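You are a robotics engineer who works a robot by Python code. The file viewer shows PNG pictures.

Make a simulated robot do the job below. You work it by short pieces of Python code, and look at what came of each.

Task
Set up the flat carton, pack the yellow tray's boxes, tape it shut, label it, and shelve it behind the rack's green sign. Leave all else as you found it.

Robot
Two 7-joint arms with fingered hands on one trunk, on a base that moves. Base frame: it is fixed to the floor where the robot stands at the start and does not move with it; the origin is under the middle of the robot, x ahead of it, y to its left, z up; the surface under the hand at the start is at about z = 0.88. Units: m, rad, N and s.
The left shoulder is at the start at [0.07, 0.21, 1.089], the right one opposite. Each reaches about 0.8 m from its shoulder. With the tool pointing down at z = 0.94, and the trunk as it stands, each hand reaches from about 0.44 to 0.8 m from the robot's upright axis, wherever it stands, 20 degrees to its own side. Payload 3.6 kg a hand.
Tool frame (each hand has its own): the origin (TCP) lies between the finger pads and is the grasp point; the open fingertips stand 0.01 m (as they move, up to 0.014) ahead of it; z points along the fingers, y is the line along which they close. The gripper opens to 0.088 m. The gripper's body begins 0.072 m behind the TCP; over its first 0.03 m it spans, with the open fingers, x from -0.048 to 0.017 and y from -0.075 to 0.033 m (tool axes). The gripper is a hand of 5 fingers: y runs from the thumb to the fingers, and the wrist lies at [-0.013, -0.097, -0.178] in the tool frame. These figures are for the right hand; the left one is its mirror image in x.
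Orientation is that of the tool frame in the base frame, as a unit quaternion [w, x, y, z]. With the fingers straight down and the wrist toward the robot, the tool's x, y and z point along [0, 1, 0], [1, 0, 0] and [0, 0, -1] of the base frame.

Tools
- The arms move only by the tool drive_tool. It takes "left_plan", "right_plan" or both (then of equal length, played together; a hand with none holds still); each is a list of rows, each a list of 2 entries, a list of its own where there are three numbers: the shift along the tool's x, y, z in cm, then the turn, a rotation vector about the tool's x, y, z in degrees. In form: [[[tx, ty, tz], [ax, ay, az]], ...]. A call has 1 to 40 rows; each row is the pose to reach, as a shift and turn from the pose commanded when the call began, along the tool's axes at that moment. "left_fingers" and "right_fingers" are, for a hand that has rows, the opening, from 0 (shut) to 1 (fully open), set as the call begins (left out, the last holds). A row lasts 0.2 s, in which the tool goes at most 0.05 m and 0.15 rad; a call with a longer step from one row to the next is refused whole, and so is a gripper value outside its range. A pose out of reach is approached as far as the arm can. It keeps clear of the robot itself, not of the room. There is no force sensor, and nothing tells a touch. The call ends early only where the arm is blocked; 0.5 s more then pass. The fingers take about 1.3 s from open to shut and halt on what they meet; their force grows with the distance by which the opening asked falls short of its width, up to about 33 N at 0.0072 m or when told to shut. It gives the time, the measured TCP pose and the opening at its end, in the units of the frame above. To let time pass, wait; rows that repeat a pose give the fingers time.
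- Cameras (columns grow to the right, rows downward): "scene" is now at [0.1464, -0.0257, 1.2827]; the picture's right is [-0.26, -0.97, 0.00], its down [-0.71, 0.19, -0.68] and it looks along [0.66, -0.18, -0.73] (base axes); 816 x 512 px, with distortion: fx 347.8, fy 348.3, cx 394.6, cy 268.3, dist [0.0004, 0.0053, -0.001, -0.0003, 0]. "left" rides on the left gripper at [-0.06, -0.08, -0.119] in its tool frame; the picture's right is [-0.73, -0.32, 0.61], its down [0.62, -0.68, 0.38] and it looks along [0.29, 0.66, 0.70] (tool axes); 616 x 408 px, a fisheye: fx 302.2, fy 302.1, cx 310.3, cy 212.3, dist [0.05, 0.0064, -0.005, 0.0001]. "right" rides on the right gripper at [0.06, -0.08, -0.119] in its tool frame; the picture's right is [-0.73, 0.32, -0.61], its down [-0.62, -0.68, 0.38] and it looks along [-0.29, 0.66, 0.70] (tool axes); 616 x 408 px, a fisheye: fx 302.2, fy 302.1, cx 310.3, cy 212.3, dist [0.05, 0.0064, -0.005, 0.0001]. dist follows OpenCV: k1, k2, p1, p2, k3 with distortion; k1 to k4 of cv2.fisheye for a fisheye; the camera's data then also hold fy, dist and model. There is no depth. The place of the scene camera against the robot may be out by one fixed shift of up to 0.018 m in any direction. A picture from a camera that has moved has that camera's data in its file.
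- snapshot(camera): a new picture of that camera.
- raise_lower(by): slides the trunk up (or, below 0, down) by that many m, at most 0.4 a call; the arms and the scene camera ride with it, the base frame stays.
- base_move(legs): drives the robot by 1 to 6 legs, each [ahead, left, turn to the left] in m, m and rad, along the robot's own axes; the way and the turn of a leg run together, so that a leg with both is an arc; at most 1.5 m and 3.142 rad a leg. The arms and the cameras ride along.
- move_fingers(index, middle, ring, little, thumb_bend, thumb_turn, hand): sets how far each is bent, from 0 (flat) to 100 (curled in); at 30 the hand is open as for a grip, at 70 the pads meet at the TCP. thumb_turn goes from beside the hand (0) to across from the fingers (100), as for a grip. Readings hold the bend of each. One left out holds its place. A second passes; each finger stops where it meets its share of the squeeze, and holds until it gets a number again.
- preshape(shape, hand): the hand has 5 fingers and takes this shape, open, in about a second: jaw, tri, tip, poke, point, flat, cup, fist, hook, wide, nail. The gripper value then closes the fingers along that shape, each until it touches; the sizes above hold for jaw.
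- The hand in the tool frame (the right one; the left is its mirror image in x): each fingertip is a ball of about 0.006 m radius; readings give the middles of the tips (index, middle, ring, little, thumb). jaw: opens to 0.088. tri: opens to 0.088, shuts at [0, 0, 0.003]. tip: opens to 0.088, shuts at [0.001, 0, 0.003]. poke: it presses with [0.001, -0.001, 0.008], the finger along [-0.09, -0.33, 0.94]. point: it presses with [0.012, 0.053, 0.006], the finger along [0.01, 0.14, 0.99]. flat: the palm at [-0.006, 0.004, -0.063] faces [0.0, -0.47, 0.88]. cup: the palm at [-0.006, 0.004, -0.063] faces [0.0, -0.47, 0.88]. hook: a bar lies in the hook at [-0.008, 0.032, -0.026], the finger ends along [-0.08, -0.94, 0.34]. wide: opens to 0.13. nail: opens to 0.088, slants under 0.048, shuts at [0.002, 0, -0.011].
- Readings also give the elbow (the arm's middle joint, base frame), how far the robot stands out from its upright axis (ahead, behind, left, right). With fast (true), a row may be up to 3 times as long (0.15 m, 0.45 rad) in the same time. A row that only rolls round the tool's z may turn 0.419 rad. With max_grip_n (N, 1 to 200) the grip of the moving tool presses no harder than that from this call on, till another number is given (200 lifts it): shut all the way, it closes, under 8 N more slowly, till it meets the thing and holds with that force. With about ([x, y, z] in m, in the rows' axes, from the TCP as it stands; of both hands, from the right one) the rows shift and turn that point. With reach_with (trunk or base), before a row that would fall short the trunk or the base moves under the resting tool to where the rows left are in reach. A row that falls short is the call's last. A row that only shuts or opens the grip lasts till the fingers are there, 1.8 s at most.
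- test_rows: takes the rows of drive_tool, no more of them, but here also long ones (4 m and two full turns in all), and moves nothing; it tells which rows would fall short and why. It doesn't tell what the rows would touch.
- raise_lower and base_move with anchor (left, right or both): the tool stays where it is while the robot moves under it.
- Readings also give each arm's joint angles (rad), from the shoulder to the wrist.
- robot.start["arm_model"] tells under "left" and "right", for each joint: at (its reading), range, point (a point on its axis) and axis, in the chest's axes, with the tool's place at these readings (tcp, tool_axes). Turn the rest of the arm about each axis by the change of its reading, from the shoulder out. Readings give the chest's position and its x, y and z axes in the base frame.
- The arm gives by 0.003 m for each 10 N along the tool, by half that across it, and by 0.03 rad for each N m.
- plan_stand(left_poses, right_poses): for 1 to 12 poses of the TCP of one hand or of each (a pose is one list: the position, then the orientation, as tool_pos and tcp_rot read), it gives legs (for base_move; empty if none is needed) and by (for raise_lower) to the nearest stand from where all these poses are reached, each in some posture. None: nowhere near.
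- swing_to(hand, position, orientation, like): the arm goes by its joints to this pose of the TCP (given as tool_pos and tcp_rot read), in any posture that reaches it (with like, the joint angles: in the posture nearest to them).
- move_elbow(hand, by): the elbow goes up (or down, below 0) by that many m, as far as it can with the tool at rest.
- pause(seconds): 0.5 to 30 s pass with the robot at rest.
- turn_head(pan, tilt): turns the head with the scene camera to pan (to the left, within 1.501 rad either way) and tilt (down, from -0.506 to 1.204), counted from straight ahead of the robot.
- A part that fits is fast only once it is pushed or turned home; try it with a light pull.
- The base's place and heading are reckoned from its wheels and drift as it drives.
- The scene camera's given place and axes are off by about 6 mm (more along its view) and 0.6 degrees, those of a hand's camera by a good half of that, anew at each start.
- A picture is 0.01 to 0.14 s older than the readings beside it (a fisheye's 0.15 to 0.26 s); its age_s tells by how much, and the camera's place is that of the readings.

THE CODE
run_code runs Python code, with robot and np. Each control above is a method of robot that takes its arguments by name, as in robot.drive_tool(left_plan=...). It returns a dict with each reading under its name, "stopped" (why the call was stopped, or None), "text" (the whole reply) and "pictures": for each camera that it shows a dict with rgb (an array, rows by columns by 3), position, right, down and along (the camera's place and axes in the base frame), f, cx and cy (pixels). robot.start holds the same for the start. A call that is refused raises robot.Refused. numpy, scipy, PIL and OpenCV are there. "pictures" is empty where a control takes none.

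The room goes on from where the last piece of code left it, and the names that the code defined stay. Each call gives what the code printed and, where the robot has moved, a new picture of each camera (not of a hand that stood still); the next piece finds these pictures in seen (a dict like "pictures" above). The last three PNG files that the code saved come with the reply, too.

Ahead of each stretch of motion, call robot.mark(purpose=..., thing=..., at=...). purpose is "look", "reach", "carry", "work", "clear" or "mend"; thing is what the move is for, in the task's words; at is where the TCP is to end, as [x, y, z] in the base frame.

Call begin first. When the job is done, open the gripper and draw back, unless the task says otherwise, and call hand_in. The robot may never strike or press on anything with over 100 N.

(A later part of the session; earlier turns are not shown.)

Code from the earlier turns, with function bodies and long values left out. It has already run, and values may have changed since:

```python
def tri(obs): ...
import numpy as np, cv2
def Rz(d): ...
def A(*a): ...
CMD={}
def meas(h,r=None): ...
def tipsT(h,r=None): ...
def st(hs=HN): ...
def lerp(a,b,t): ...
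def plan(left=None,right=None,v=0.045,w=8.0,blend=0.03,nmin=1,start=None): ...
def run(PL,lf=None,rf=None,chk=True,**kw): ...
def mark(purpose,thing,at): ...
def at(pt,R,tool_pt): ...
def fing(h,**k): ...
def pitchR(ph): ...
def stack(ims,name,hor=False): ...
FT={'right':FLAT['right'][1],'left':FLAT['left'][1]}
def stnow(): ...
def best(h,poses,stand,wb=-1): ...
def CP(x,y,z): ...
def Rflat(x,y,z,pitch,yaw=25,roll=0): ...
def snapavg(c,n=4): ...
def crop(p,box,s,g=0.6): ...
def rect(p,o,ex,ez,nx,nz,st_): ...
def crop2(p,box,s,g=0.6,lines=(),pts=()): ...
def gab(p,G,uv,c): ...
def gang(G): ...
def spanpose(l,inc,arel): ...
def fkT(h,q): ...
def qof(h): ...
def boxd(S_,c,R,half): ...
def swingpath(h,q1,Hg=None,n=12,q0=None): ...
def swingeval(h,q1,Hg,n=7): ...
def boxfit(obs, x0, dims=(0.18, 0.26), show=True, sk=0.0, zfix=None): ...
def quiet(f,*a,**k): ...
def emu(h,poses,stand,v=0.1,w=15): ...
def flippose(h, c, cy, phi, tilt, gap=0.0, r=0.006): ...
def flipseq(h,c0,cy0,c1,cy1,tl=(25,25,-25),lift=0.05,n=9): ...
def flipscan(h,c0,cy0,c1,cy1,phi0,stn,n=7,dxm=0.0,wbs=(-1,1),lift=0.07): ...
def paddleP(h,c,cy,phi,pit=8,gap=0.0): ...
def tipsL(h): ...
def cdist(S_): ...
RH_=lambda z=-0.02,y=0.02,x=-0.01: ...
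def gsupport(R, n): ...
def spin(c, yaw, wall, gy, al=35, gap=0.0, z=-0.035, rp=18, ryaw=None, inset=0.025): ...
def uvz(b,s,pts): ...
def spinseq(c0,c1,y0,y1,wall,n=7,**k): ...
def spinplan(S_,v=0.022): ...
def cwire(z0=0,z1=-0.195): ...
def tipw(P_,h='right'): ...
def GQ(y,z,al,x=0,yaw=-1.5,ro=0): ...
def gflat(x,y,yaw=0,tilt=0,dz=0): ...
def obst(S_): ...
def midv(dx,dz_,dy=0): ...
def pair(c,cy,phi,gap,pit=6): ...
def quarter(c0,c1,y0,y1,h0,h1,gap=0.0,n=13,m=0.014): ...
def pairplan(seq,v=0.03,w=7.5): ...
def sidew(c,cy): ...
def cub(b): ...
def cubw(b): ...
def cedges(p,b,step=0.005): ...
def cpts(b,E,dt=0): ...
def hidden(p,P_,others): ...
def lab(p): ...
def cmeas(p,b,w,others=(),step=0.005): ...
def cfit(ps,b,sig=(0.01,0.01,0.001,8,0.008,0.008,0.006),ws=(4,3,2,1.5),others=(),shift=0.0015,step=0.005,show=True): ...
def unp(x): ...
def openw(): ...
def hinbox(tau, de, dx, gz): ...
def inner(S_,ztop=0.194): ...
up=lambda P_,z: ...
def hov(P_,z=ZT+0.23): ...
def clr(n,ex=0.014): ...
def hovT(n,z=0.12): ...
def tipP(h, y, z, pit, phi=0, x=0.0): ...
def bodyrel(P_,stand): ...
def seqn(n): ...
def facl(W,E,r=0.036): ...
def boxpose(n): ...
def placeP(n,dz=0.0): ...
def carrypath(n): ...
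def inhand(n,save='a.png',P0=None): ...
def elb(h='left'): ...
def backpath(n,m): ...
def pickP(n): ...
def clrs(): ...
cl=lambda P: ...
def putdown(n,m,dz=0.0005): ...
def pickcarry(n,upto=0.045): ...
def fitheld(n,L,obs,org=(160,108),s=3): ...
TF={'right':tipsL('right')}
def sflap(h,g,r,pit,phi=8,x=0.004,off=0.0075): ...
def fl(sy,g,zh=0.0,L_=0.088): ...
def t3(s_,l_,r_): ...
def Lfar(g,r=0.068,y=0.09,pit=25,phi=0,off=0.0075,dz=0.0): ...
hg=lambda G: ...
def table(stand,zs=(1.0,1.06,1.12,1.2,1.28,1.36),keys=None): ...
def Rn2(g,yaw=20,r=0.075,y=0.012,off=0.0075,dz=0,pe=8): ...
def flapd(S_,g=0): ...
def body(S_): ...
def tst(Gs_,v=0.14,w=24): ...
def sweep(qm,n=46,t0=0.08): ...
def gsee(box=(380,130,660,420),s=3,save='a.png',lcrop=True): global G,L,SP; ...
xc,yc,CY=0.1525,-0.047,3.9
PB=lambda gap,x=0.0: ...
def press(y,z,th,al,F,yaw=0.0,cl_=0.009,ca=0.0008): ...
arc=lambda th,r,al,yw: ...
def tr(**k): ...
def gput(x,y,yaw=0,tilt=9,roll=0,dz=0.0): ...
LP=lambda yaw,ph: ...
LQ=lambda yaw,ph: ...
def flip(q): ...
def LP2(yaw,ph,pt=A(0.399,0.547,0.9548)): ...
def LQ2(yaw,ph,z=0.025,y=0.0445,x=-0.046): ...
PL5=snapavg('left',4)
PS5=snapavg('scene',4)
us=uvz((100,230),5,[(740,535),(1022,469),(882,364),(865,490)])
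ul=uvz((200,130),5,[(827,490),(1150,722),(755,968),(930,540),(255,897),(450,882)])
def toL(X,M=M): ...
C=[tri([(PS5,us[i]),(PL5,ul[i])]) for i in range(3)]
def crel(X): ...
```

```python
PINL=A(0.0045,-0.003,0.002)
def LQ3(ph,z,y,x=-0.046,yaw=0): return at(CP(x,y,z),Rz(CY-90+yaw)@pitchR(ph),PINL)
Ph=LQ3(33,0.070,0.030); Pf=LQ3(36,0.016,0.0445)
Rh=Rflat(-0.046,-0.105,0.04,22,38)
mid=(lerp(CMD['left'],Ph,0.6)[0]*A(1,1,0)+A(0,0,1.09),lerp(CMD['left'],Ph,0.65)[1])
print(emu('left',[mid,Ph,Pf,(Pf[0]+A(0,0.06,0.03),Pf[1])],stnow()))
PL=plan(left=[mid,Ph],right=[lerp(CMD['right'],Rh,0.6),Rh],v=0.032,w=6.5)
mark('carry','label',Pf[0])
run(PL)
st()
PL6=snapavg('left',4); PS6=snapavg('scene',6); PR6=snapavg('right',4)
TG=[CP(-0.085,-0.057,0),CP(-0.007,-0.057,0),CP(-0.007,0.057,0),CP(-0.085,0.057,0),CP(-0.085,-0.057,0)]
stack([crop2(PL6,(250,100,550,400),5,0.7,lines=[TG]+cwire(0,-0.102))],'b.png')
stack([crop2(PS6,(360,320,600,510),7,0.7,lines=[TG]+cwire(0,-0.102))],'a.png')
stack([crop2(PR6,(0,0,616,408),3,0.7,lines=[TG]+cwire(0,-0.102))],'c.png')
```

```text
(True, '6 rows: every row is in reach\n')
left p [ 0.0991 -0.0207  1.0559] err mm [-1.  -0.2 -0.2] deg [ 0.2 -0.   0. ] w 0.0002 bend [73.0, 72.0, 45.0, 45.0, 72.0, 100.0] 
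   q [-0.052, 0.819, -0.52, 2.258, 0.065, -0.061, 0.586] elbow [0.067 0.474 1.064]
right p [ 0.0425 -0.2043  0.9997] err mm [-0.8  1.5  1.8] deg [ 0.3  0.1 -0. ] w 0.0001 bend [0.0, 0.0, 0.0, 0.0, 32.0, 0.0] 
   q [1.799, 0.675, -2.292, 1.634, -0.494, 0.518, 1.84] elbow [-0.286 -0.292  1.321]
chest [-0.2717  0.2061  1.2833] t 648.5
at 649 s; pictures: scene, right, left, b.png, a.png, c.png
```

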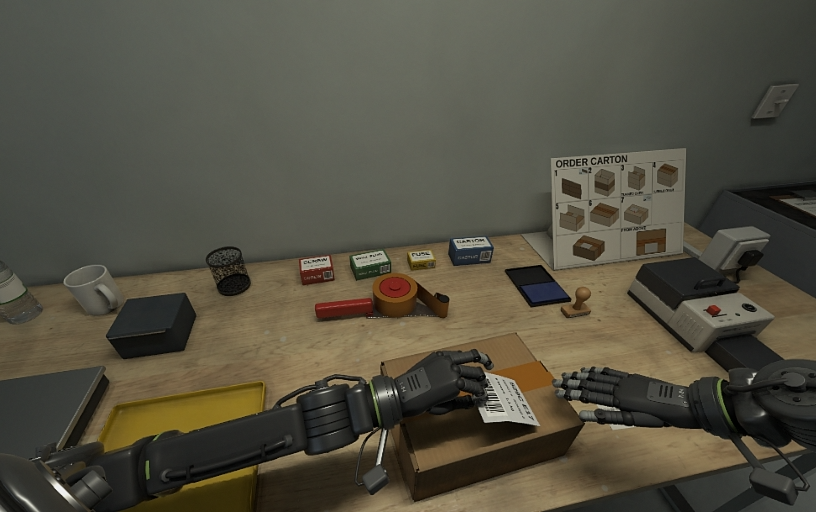

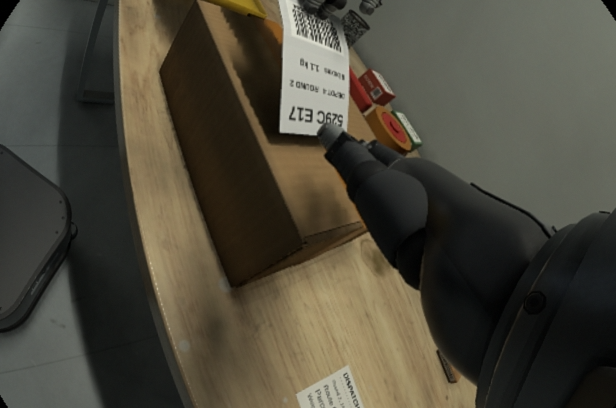

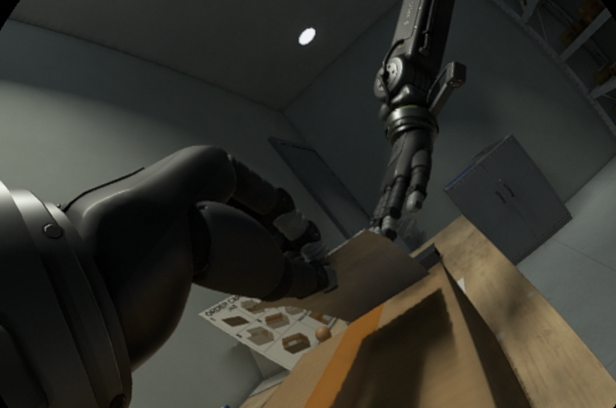

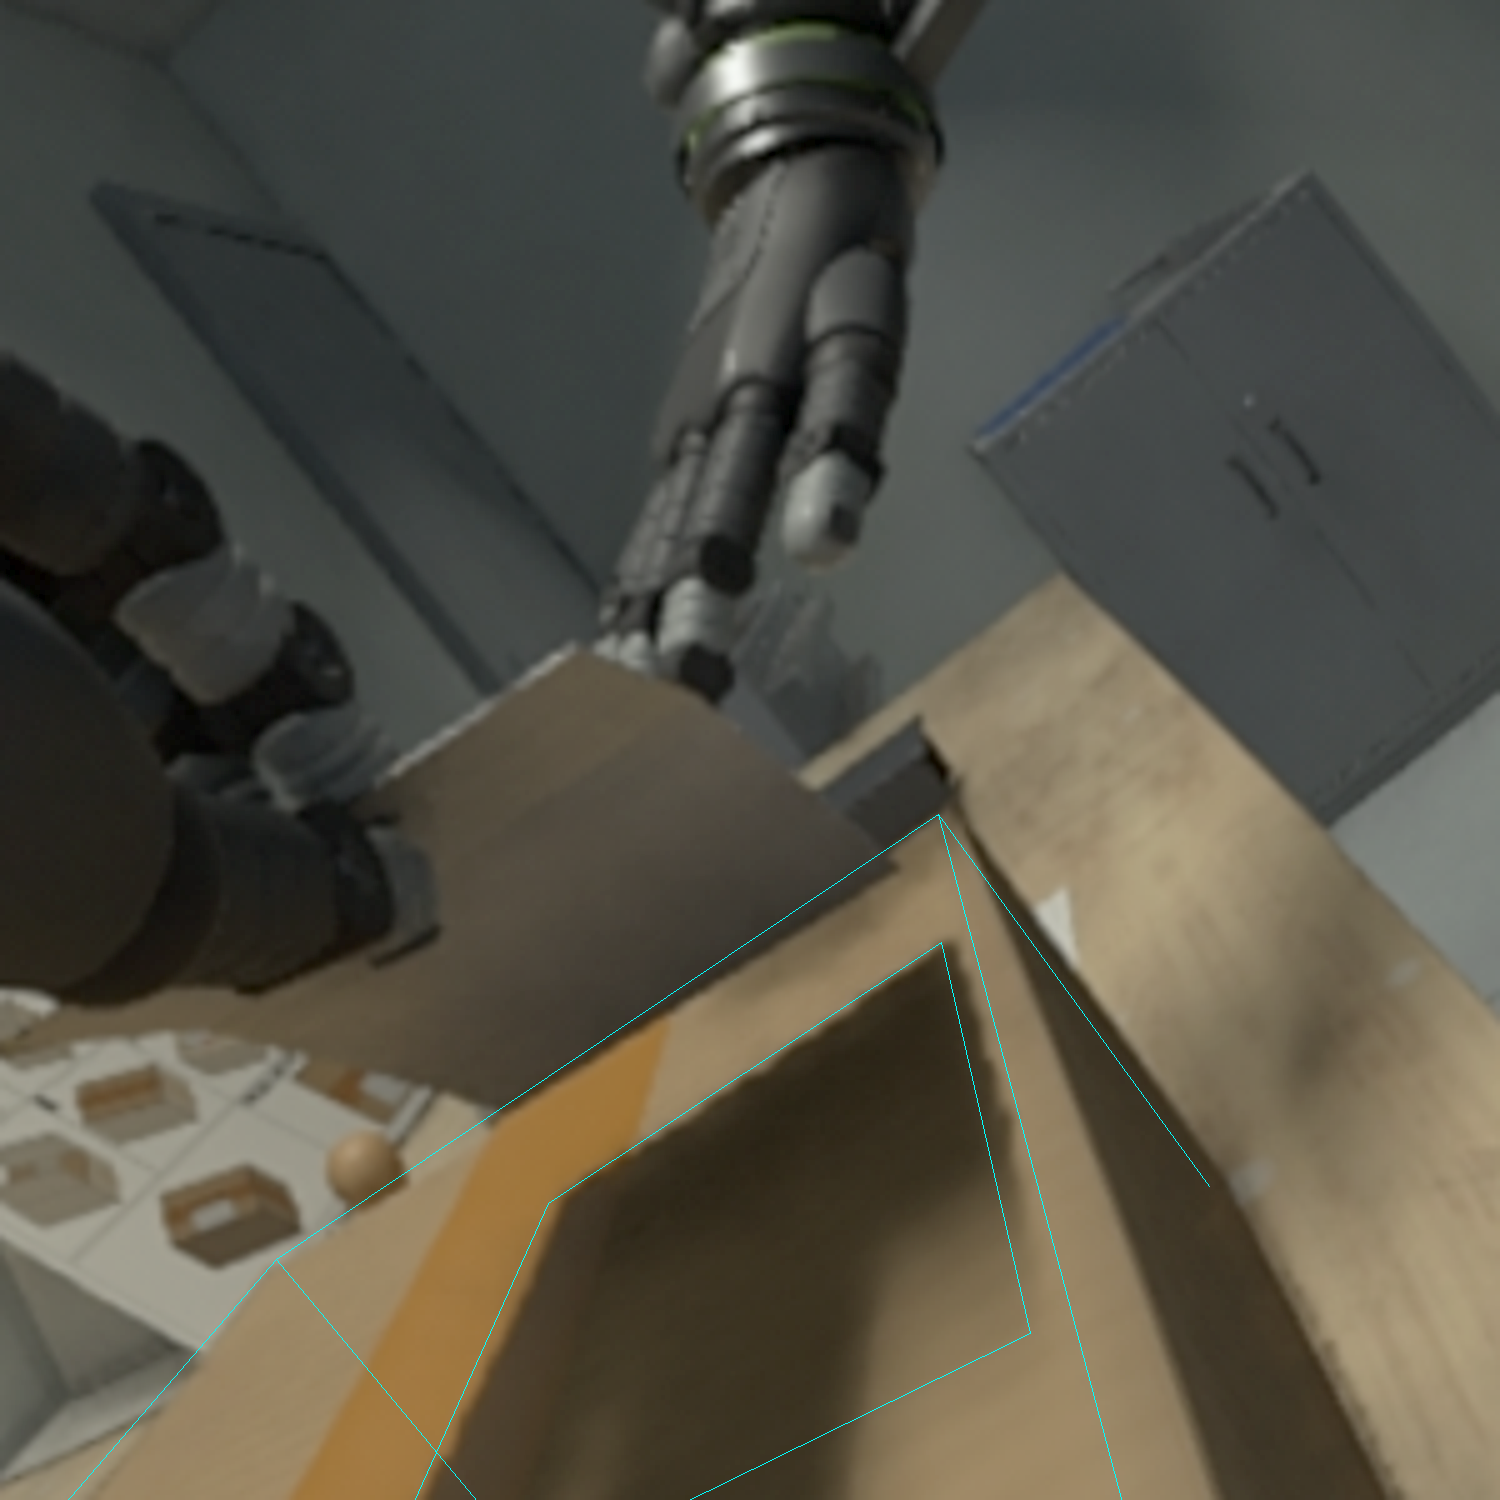

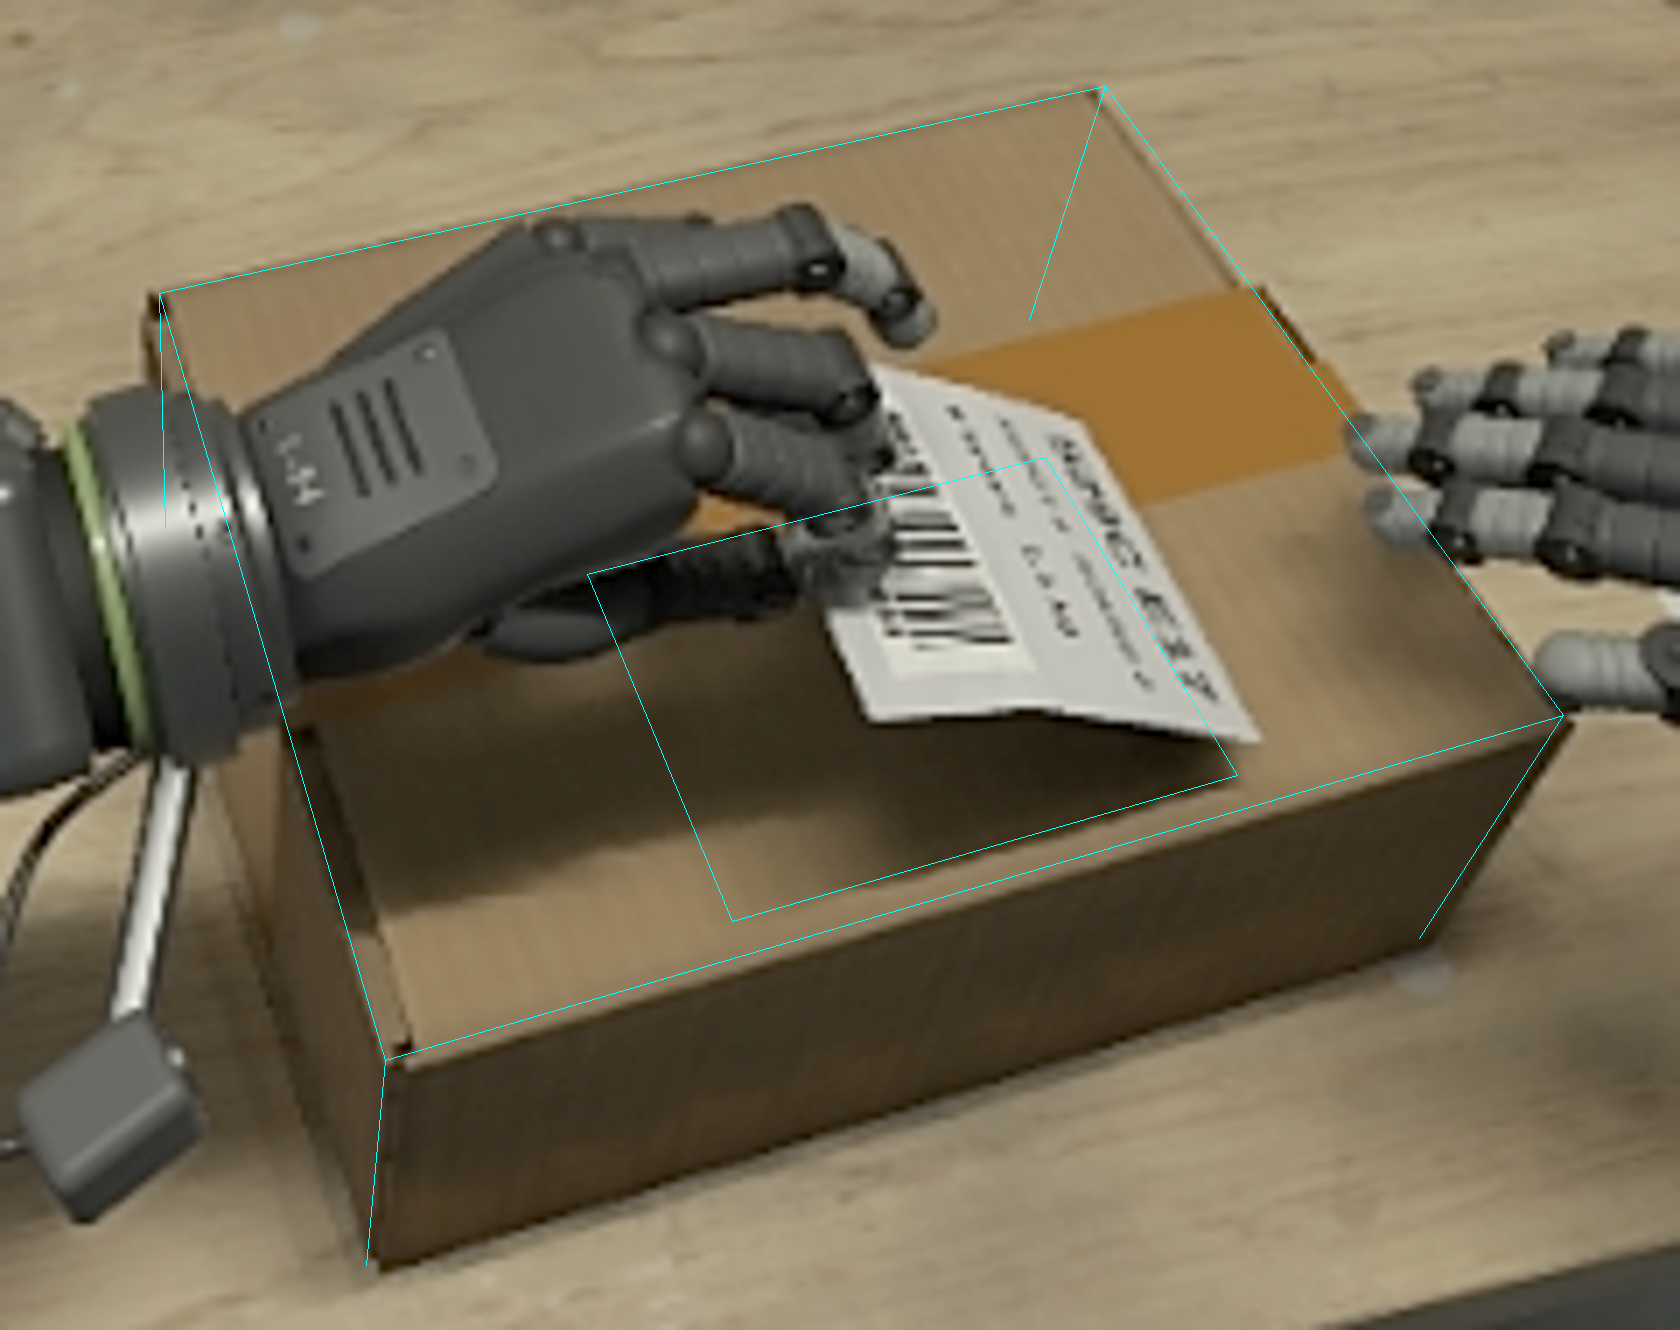

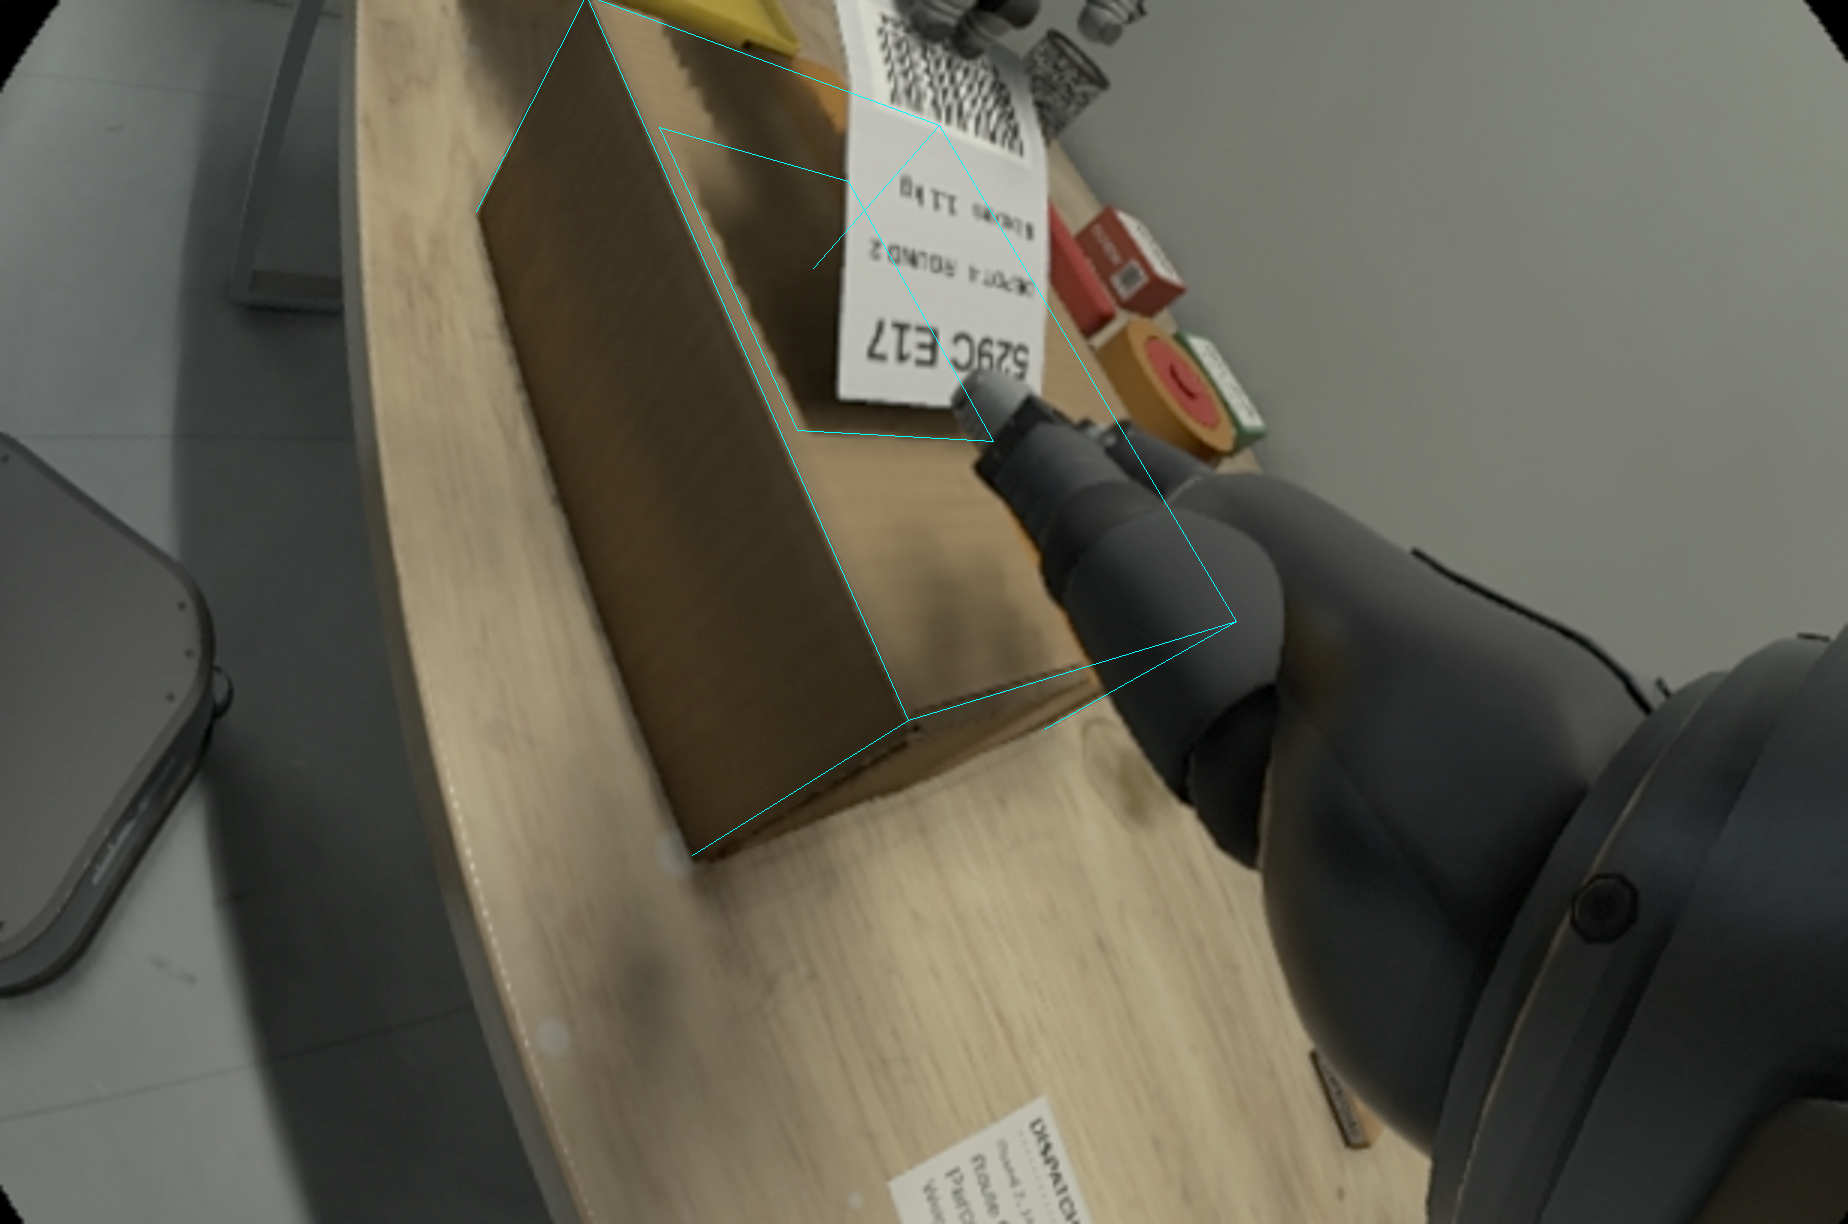

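```python
us=uvz((360,320),7,[(1263,743),(1078,417),(868,722),(1040,708)])
ul=uvz((250,100),5,[(903,865),(500,1112),(578,648),(680,688)])
ur=uvz((0,0),3,[(838,400),(0,0),(0,0),(850,100)])
for nm,o in [('far near',[(PS6,us[0]),(PL6,ul[0]),(PR6,ur[0])]),('far seam',[(PS6,us[1]),(PL6,ul[1])]),('tab near',[(PS6,us[2]),(PL6,ul[2])]),('hinge near',[(PS6,us[3]),(PL6,ul[3]),(PR6,ur[3])])]:
    X,e=tri(o); print(nm,np.round(crel(X),4),e)
# carton near corners
uc=uvz((360,320),7,[(1580,722),(398,1066)]); ucr=uvz((0,0),3,[(908,738)]); ucl=uvz((250,100),5,[(948,812)])
print('corner',np.round(crel(tri([(PS6,uc[0]),(PR6,ucr[0]),(PL6,ucl[0])])[0]),4))
```

```text
far near [-0.086  -0.0588  0.014 ] [0.0005, 0.0016, 0.0016]
far seam [-0.0088 -0.0603  0.0172] [0.0001, 0.0001]
tab near [-0.0863  0.0404  0.0698] [0.0005, 0.0005]
hinge near [-0.0851  0.0007  0.0573] [0.002, 0.0019, 0.002]
corner [-0.093  -0.1348 -0.0013]
at 649 s; pictures: none, as the robot has not moved
```

```python
def layP(ph,b,y0=-0.0595):
    a=np.radians(ph-16); b=np.radians(b)
    return LQ3(ph,0.0315*np.sin(a)+0.073*np.sin(b)+0.0005,y0+0.0315*np.cos(a)+0.073*np.cos(b),x=-0.0455)
seq=[layP(33.5,36),layP(36,24),layP(38.5,12),layP(41,1.5)]
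for P in seq: print(np.round(crel(P[0]+P[1]@PINL),4))
Rh2=Rflat(-0.046,-0.05,0.03,20,36)
rs=[lerp(CMD['right'],Rh2,s) for s in (0.05,0.2,0.55,1.0)]
mark('carry','label',seq[-1][0])
run(plan(left=seq,right=rs,v=0.012,w=4,blend=0.01))
st()
PL7=snapavg('left',4); PS7=snapavg('scene',6); PR7=snapavg('right',4)
stack([crop2(PL7,(250,100,550,400),5,0.7,lines=[TG])],'b.png')
stack([crop2(PS7,(360,320,600,510),7,0.7,lines=[TG])],'a.png')
stack([crop2(PR7,(150,0,500,300),5,0.7,lines=[TG])],'c.png')
```

```text
[-0.0455  0.0296  0.0529]
[-0.0455  0.0368  0.041 ]
[-0.0455  0.041   0.0277]
[-0.0455  0.042   0.0157]
left p [ 0.0989 -0.0108  1.0021] err mm [-0.9 -1.8  0.3] deg [-0.   0.2  0. ] w 0.0002 bend [73.0, 72.0, 45.0, 45.0, 72.0, 100.0] 
   q [-0.059, 0.859, -0.588, 2.196, 0.066, -0.082, 0.574] elbow [0.074 0.482 1.07 ]
right p [ 0.0384 -0.147   0.988 ] err mm [0.  0.9 3.1] deg [ 0.1  0.3 -0. ] w 0.0001 bend [0.0, 0.0, 0.0, 0.0, 32.0, 0.0] 
   q [1.827, 0.63, -2.363, 1.826, -0.51, 0.272, 1.929] elbow [-0.272 -0.287  1.328]
chest [-0.2713  0.206   1.2833] t 650.5
at 651 s; pictures: scene, right, left, b.png, a.png, c.png
```

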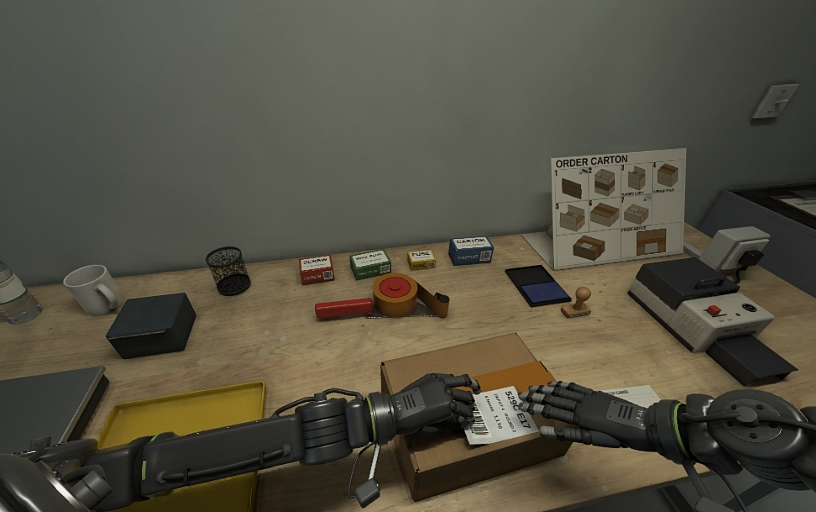

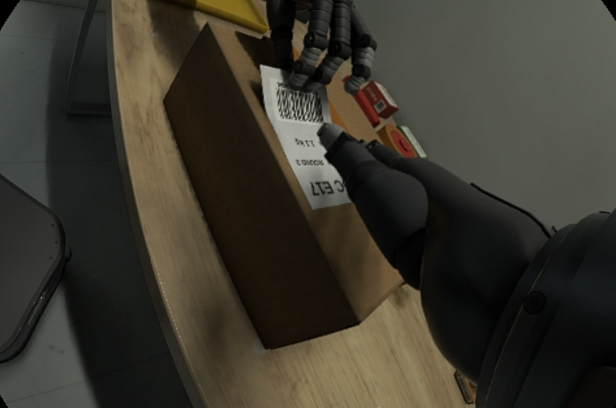

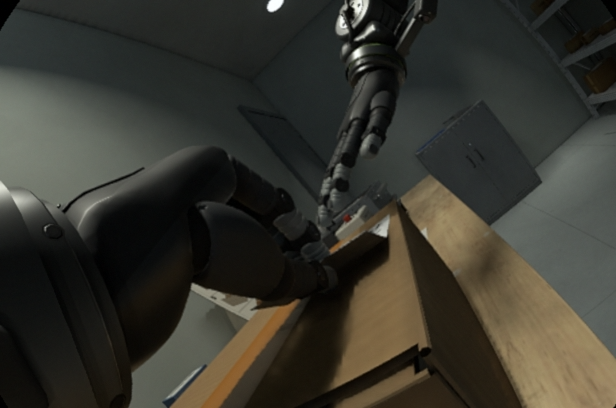

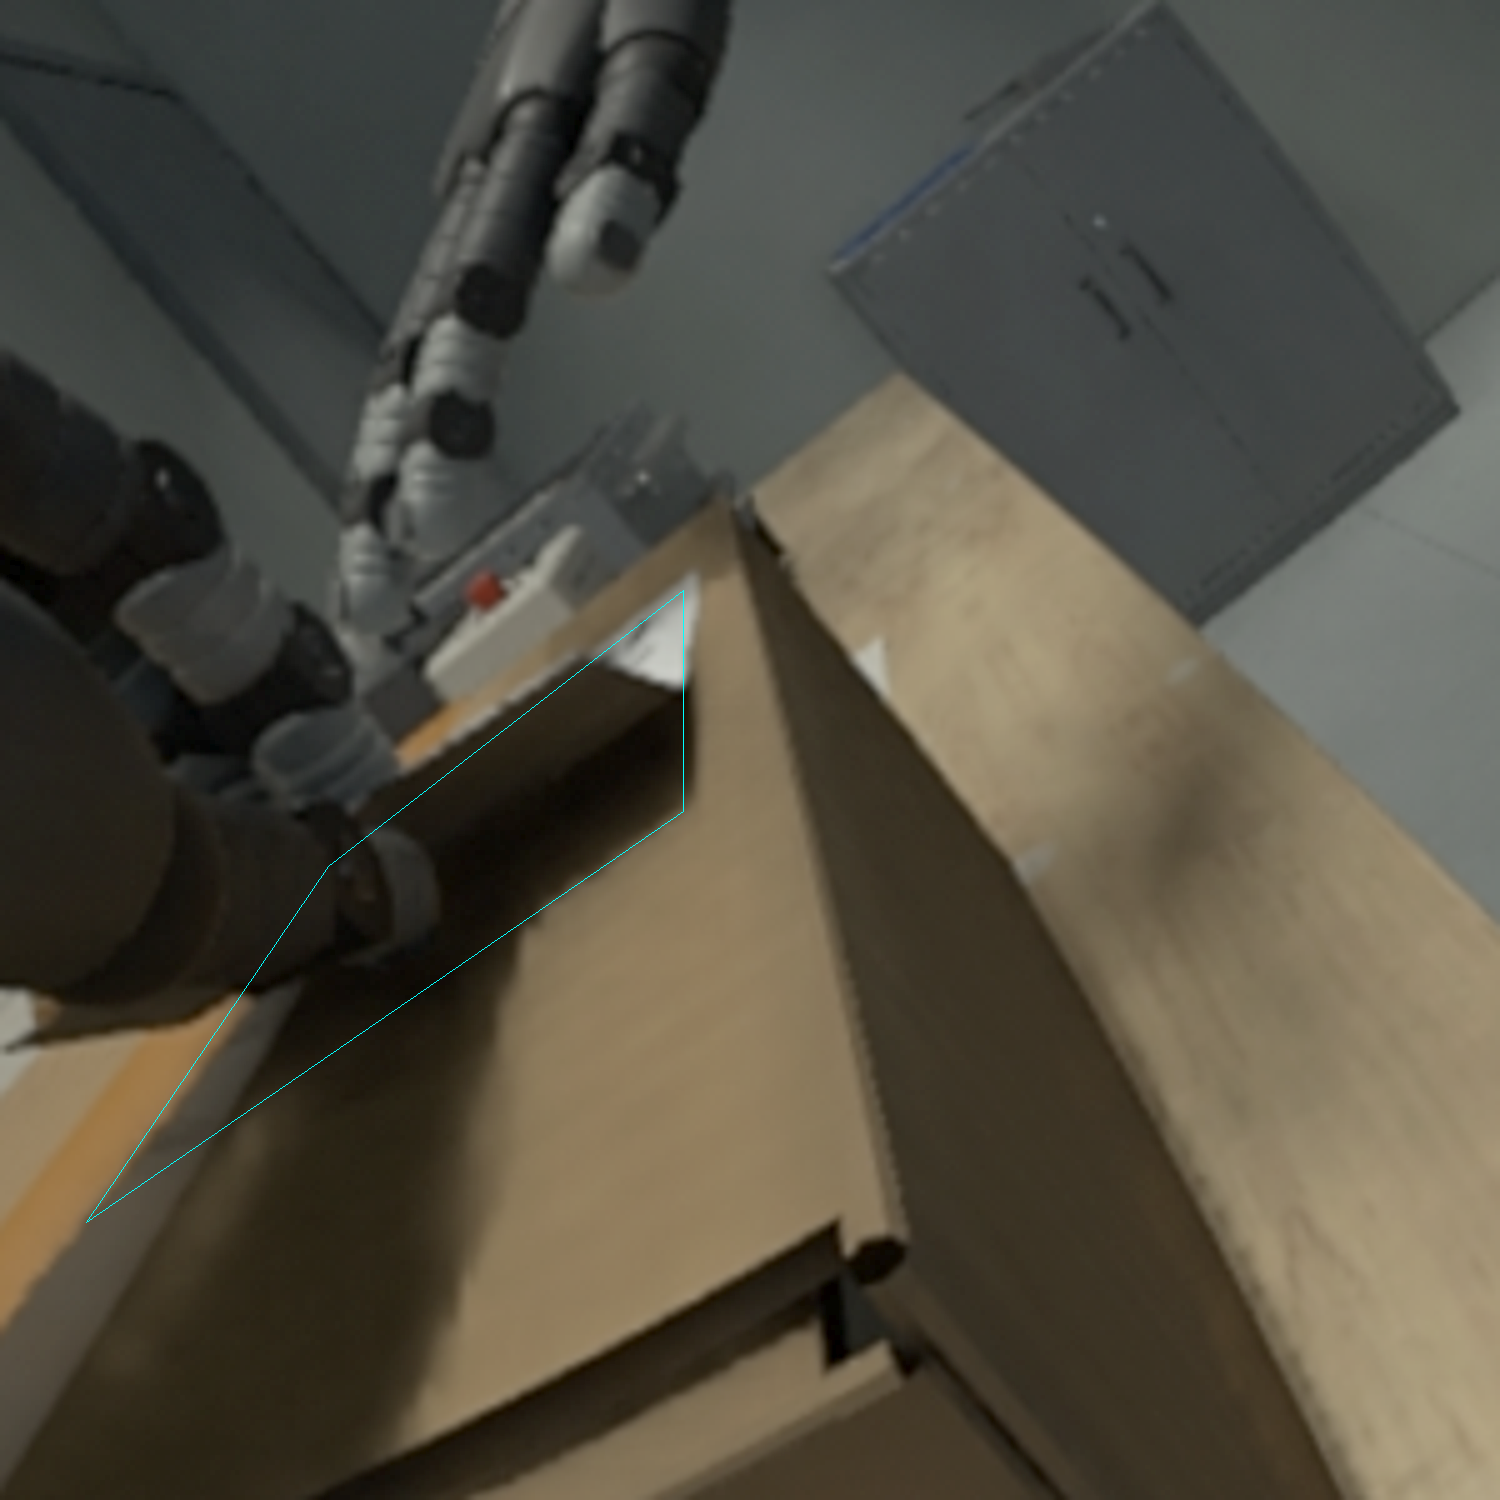

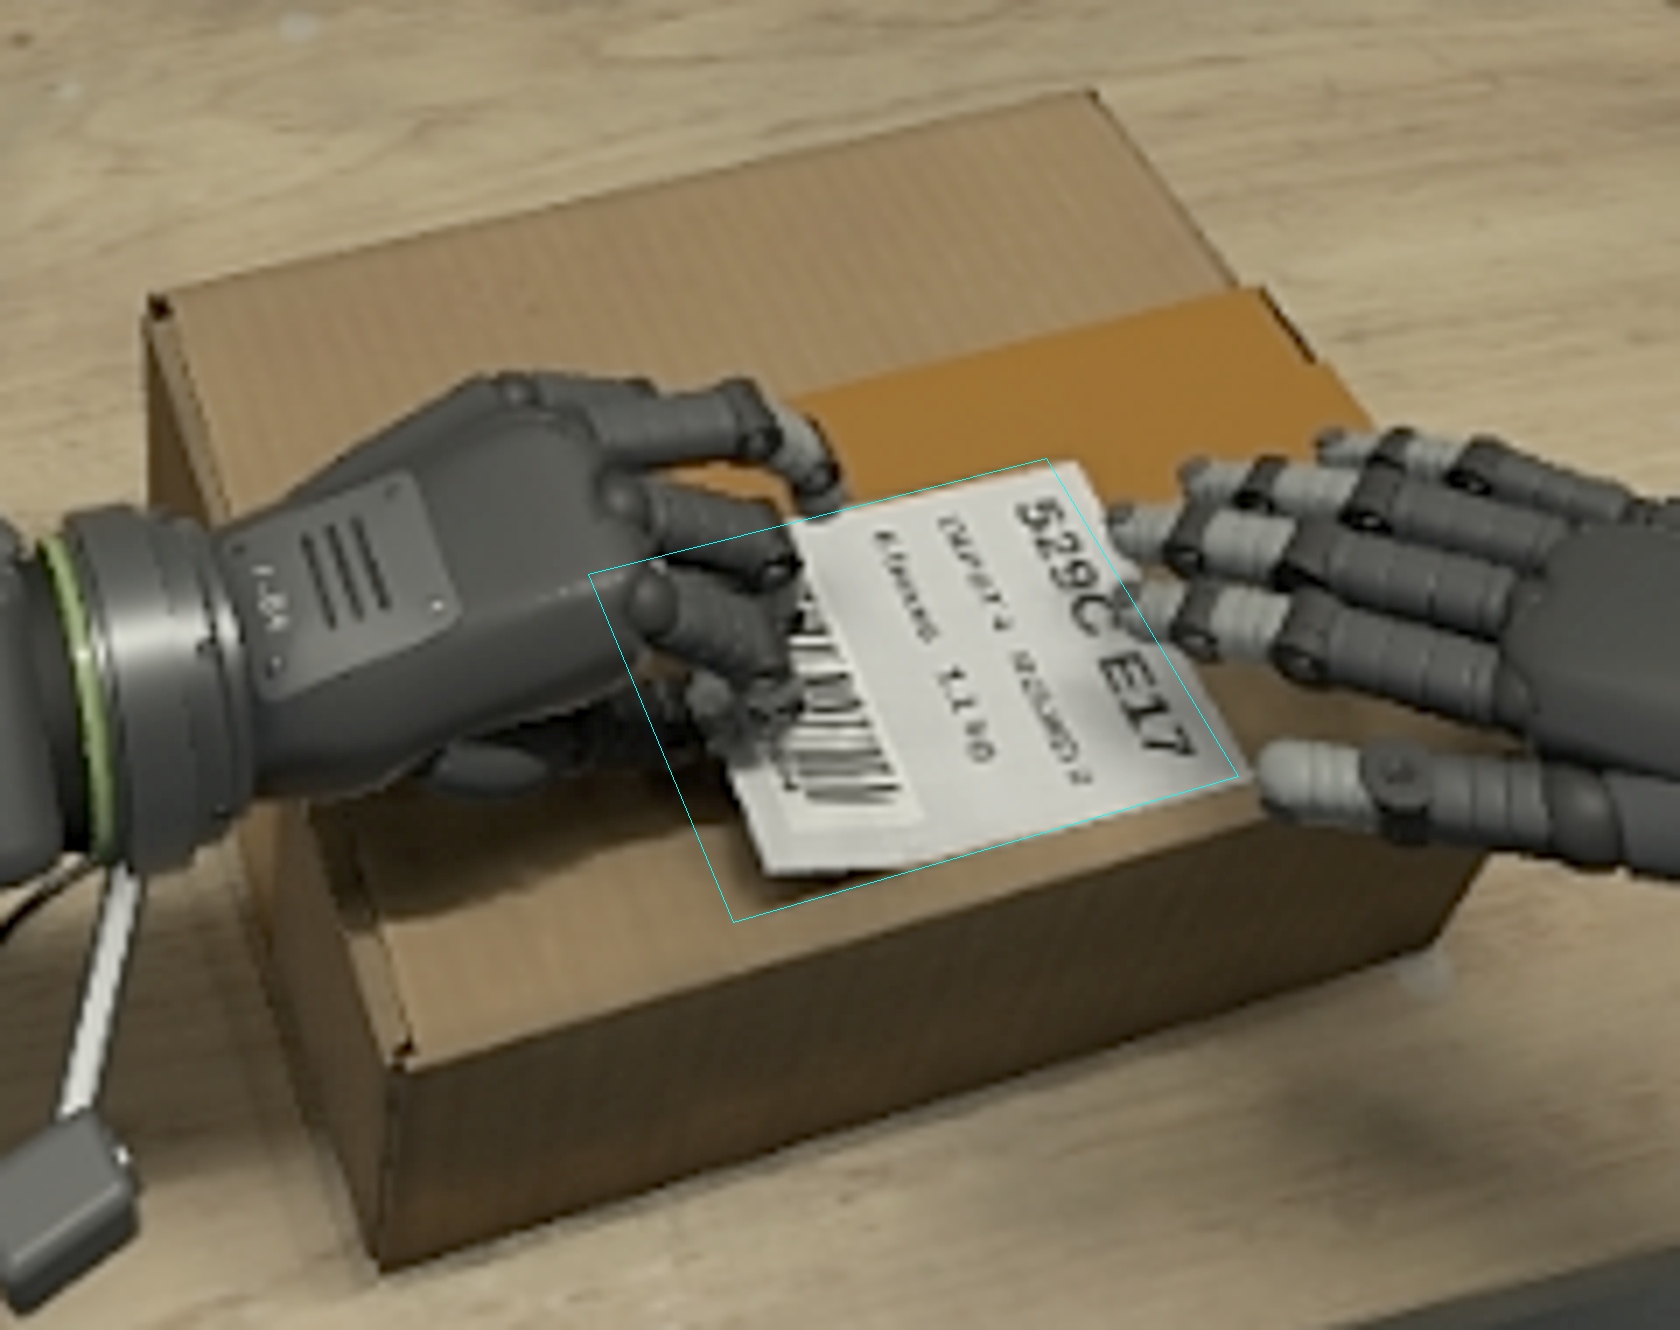

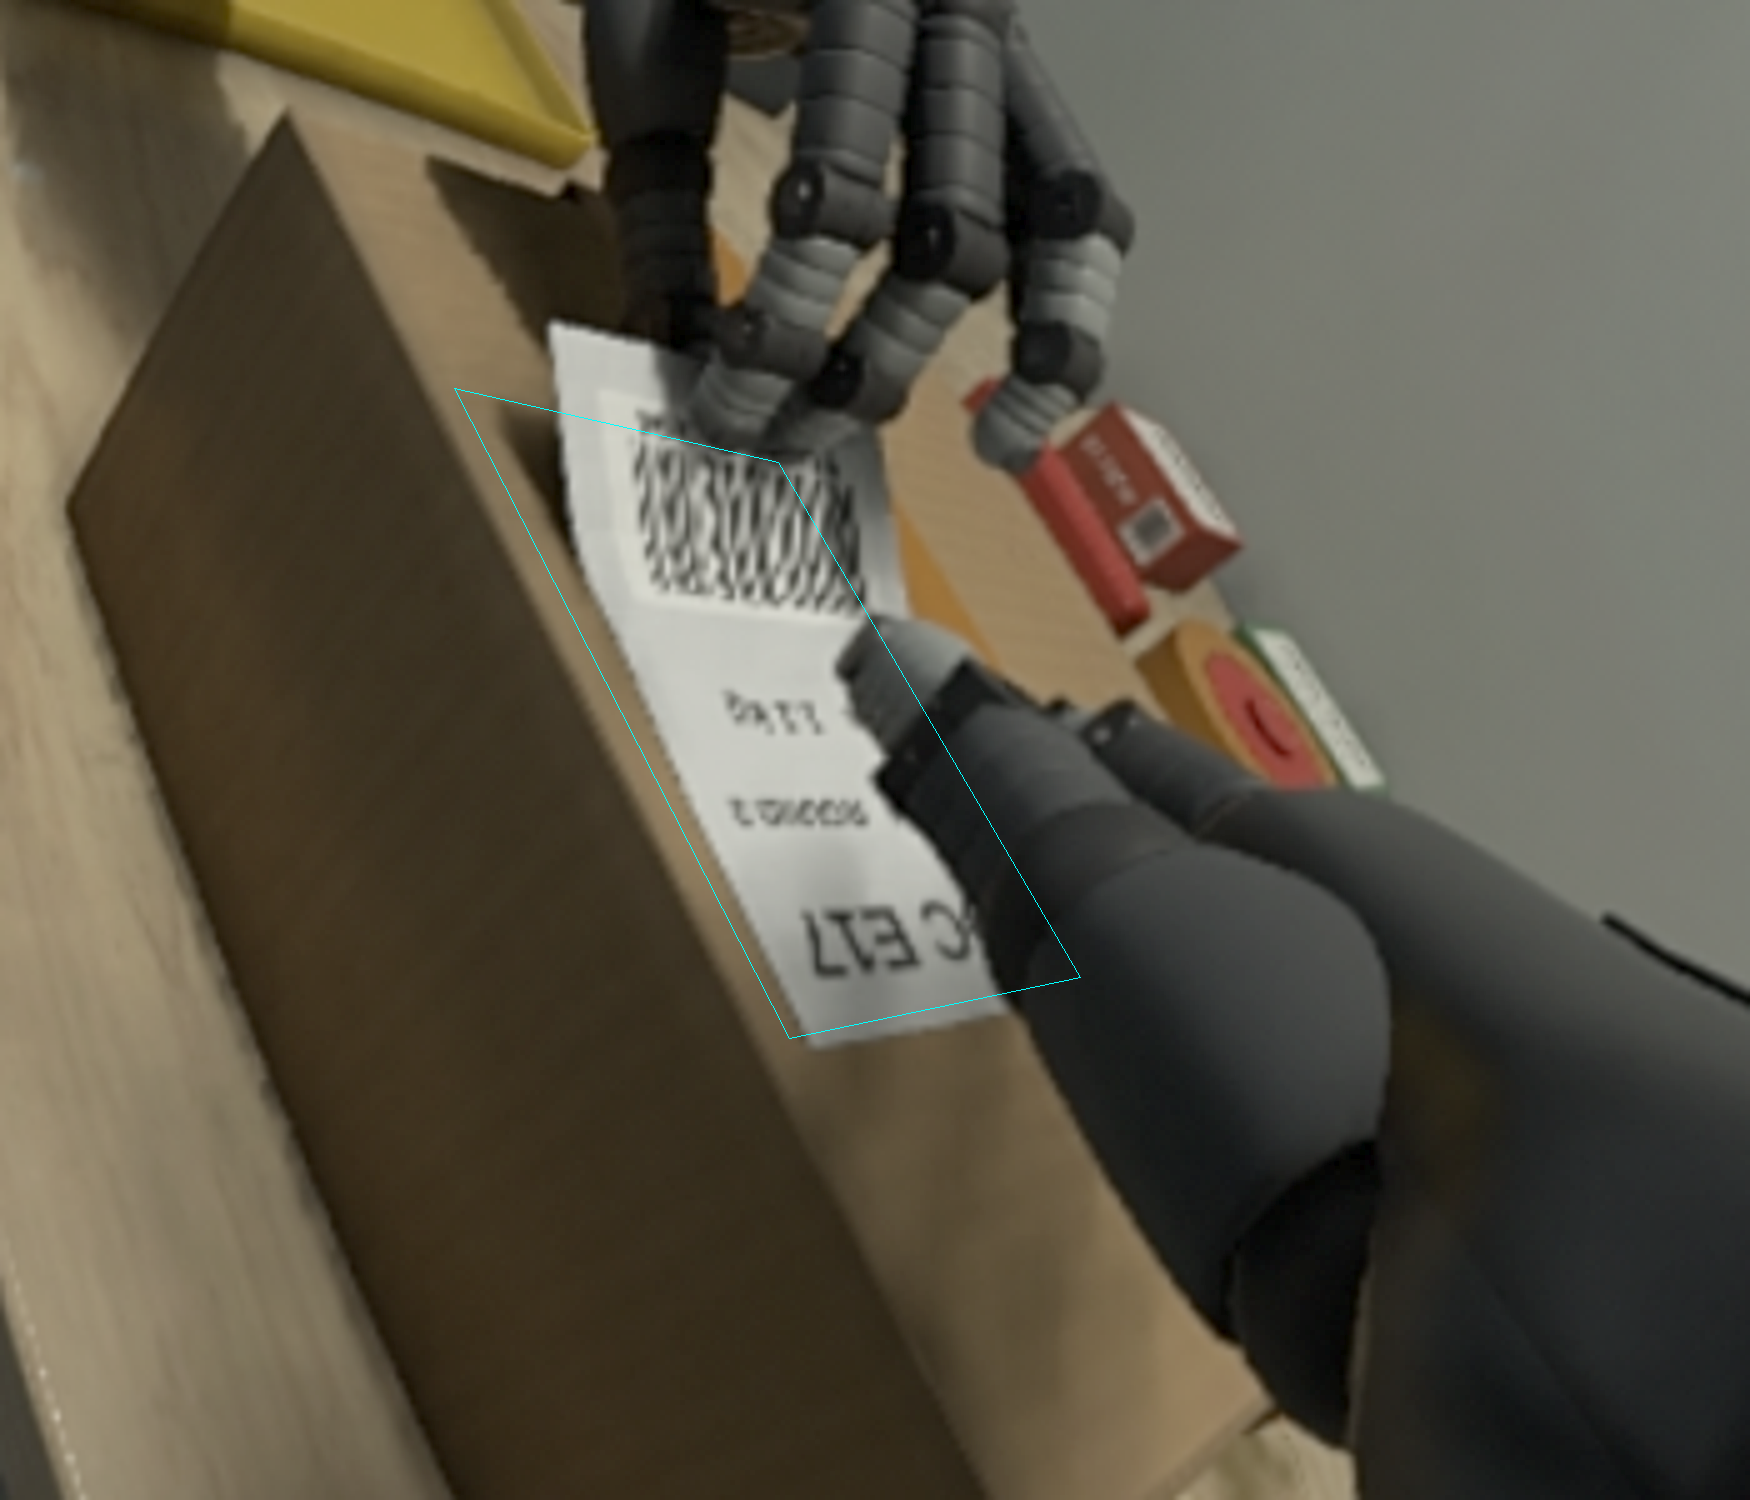

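```python
Rp1=Rflat(-0.046,-0.027,-0.006,20,36)
mark('work','label',Rp1[0])
run(plan(right=[Rflat(-0.046,-0.028,0.014,20,36),Rp1],v=0.012,blend=0.008))
st(); print([list(np.round(crel(t),4)) for t in tipsT('right')])
mark('clear','label',CMD['left'][0])
fing('left',index=50,middle=50)
st(); print([list(np.round(crel(t),4)) for t in tipsT('left')])
PL8=snapavg('left',4); PS8=snapavg('scene',6); PR8=snapavg('right',4)
stack([crop2(PL8,(250,100,550,400),4,0.7,lines=[TG])],'b.png')
stack([crop2(PS8,(360,320,600,510),6,0.7,lines=[TG])],'a.png')
stack([crop2(PR8,(150,0,500,300),4,0.7,lines=[TG])],'c.png')
```

```text
left p [ 0.0983 -0.0101  1.0018] err mm [-1.5 -1.1  0. ] deg [-0.1  0.1  0.1] w 0.0002 bend [73.0, 72.0, 45.0, 45.0, 72.0, 100.0] 
   q [-0.056, 0.859, -0.592, 2.192, 0.066, -0.079, 0.574] elbow [0.072 0.479 1.073]
right p [ 0.0366 -0.1239  0.9546] err mm [-0.3  1.   5.7] deg [ 0.6 -1.3 -0.1] w 0.0001 bend [0.0, 0.0, 0.0, 0.0, 32.0, 0.0] 
   q [1.719, 0.606, -2.344, 1.831, -0.525, 0.166, 1.89] elbow [-0.261 -0.288  1.3  ]
chest [-0.2716  0.2083  1.284 ] t 652.1
[[np.float64(-0.0629), np.float64(-0.0142), np.float64(0.0083)], [np.float64(-0.0443), np.float64(-0.0243), np.float64(0.0074)], [np.float64(-0.0413), np.float64(-0.0434), np.float64(0.0068)], [np.float64(-0.0485), np.float64(-0.072), np.float64(0.0131)], [np.float64(-0.1075), np.float64(-0.0162), np.float64(0.0192)]]
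left p [ 0.0985 -0.01    1.0014] err mm [-1.3 -1.1 -0.4] deg [-0.   0.2  0. ] w 0.0108 bend [60.0, 58.0, 45.0, 45.0, 74.0, 100.0] 
   q [-0.054, 0.859, -0.593, 2.19, 0.066, -0.08, 0.574] elbow [0.072 0.477 1.071]
right p [ 0.0384 -0.1218  0.9569] err mm [1.5 3.1 8. ] deg [ 1.  -1.9 -0.1] w 0.0001 bend [0.0, 0.0, 1.0, 0.0, 32.0, 0.0] 
   q [1.71, 0.616, -2.33, 1.831, -0.527, 0.171, 1.883] elbow [-0.264 -0.292  1.302]
chest [-0.2716  0.2089  1.2839] t 653.6
[[np.float64(-0.0567), np.float64(0.0275), np.float64(0.0295)], [np.float64(-0.044), np.float64(0.0254), np.float64(0.0322)], [np.float64(-0.0292), np.float64(0.0179), np.float64(0.0442)], [np.float64(-0.0151), np.float64(0.0258), np.float64(0.0514)], [np.float64(-0.0539), np.float64(0.0426), np.float64(0.0103)]]
at 654 s; pictures: scene, right, left, b.png, a.png, c.png
```

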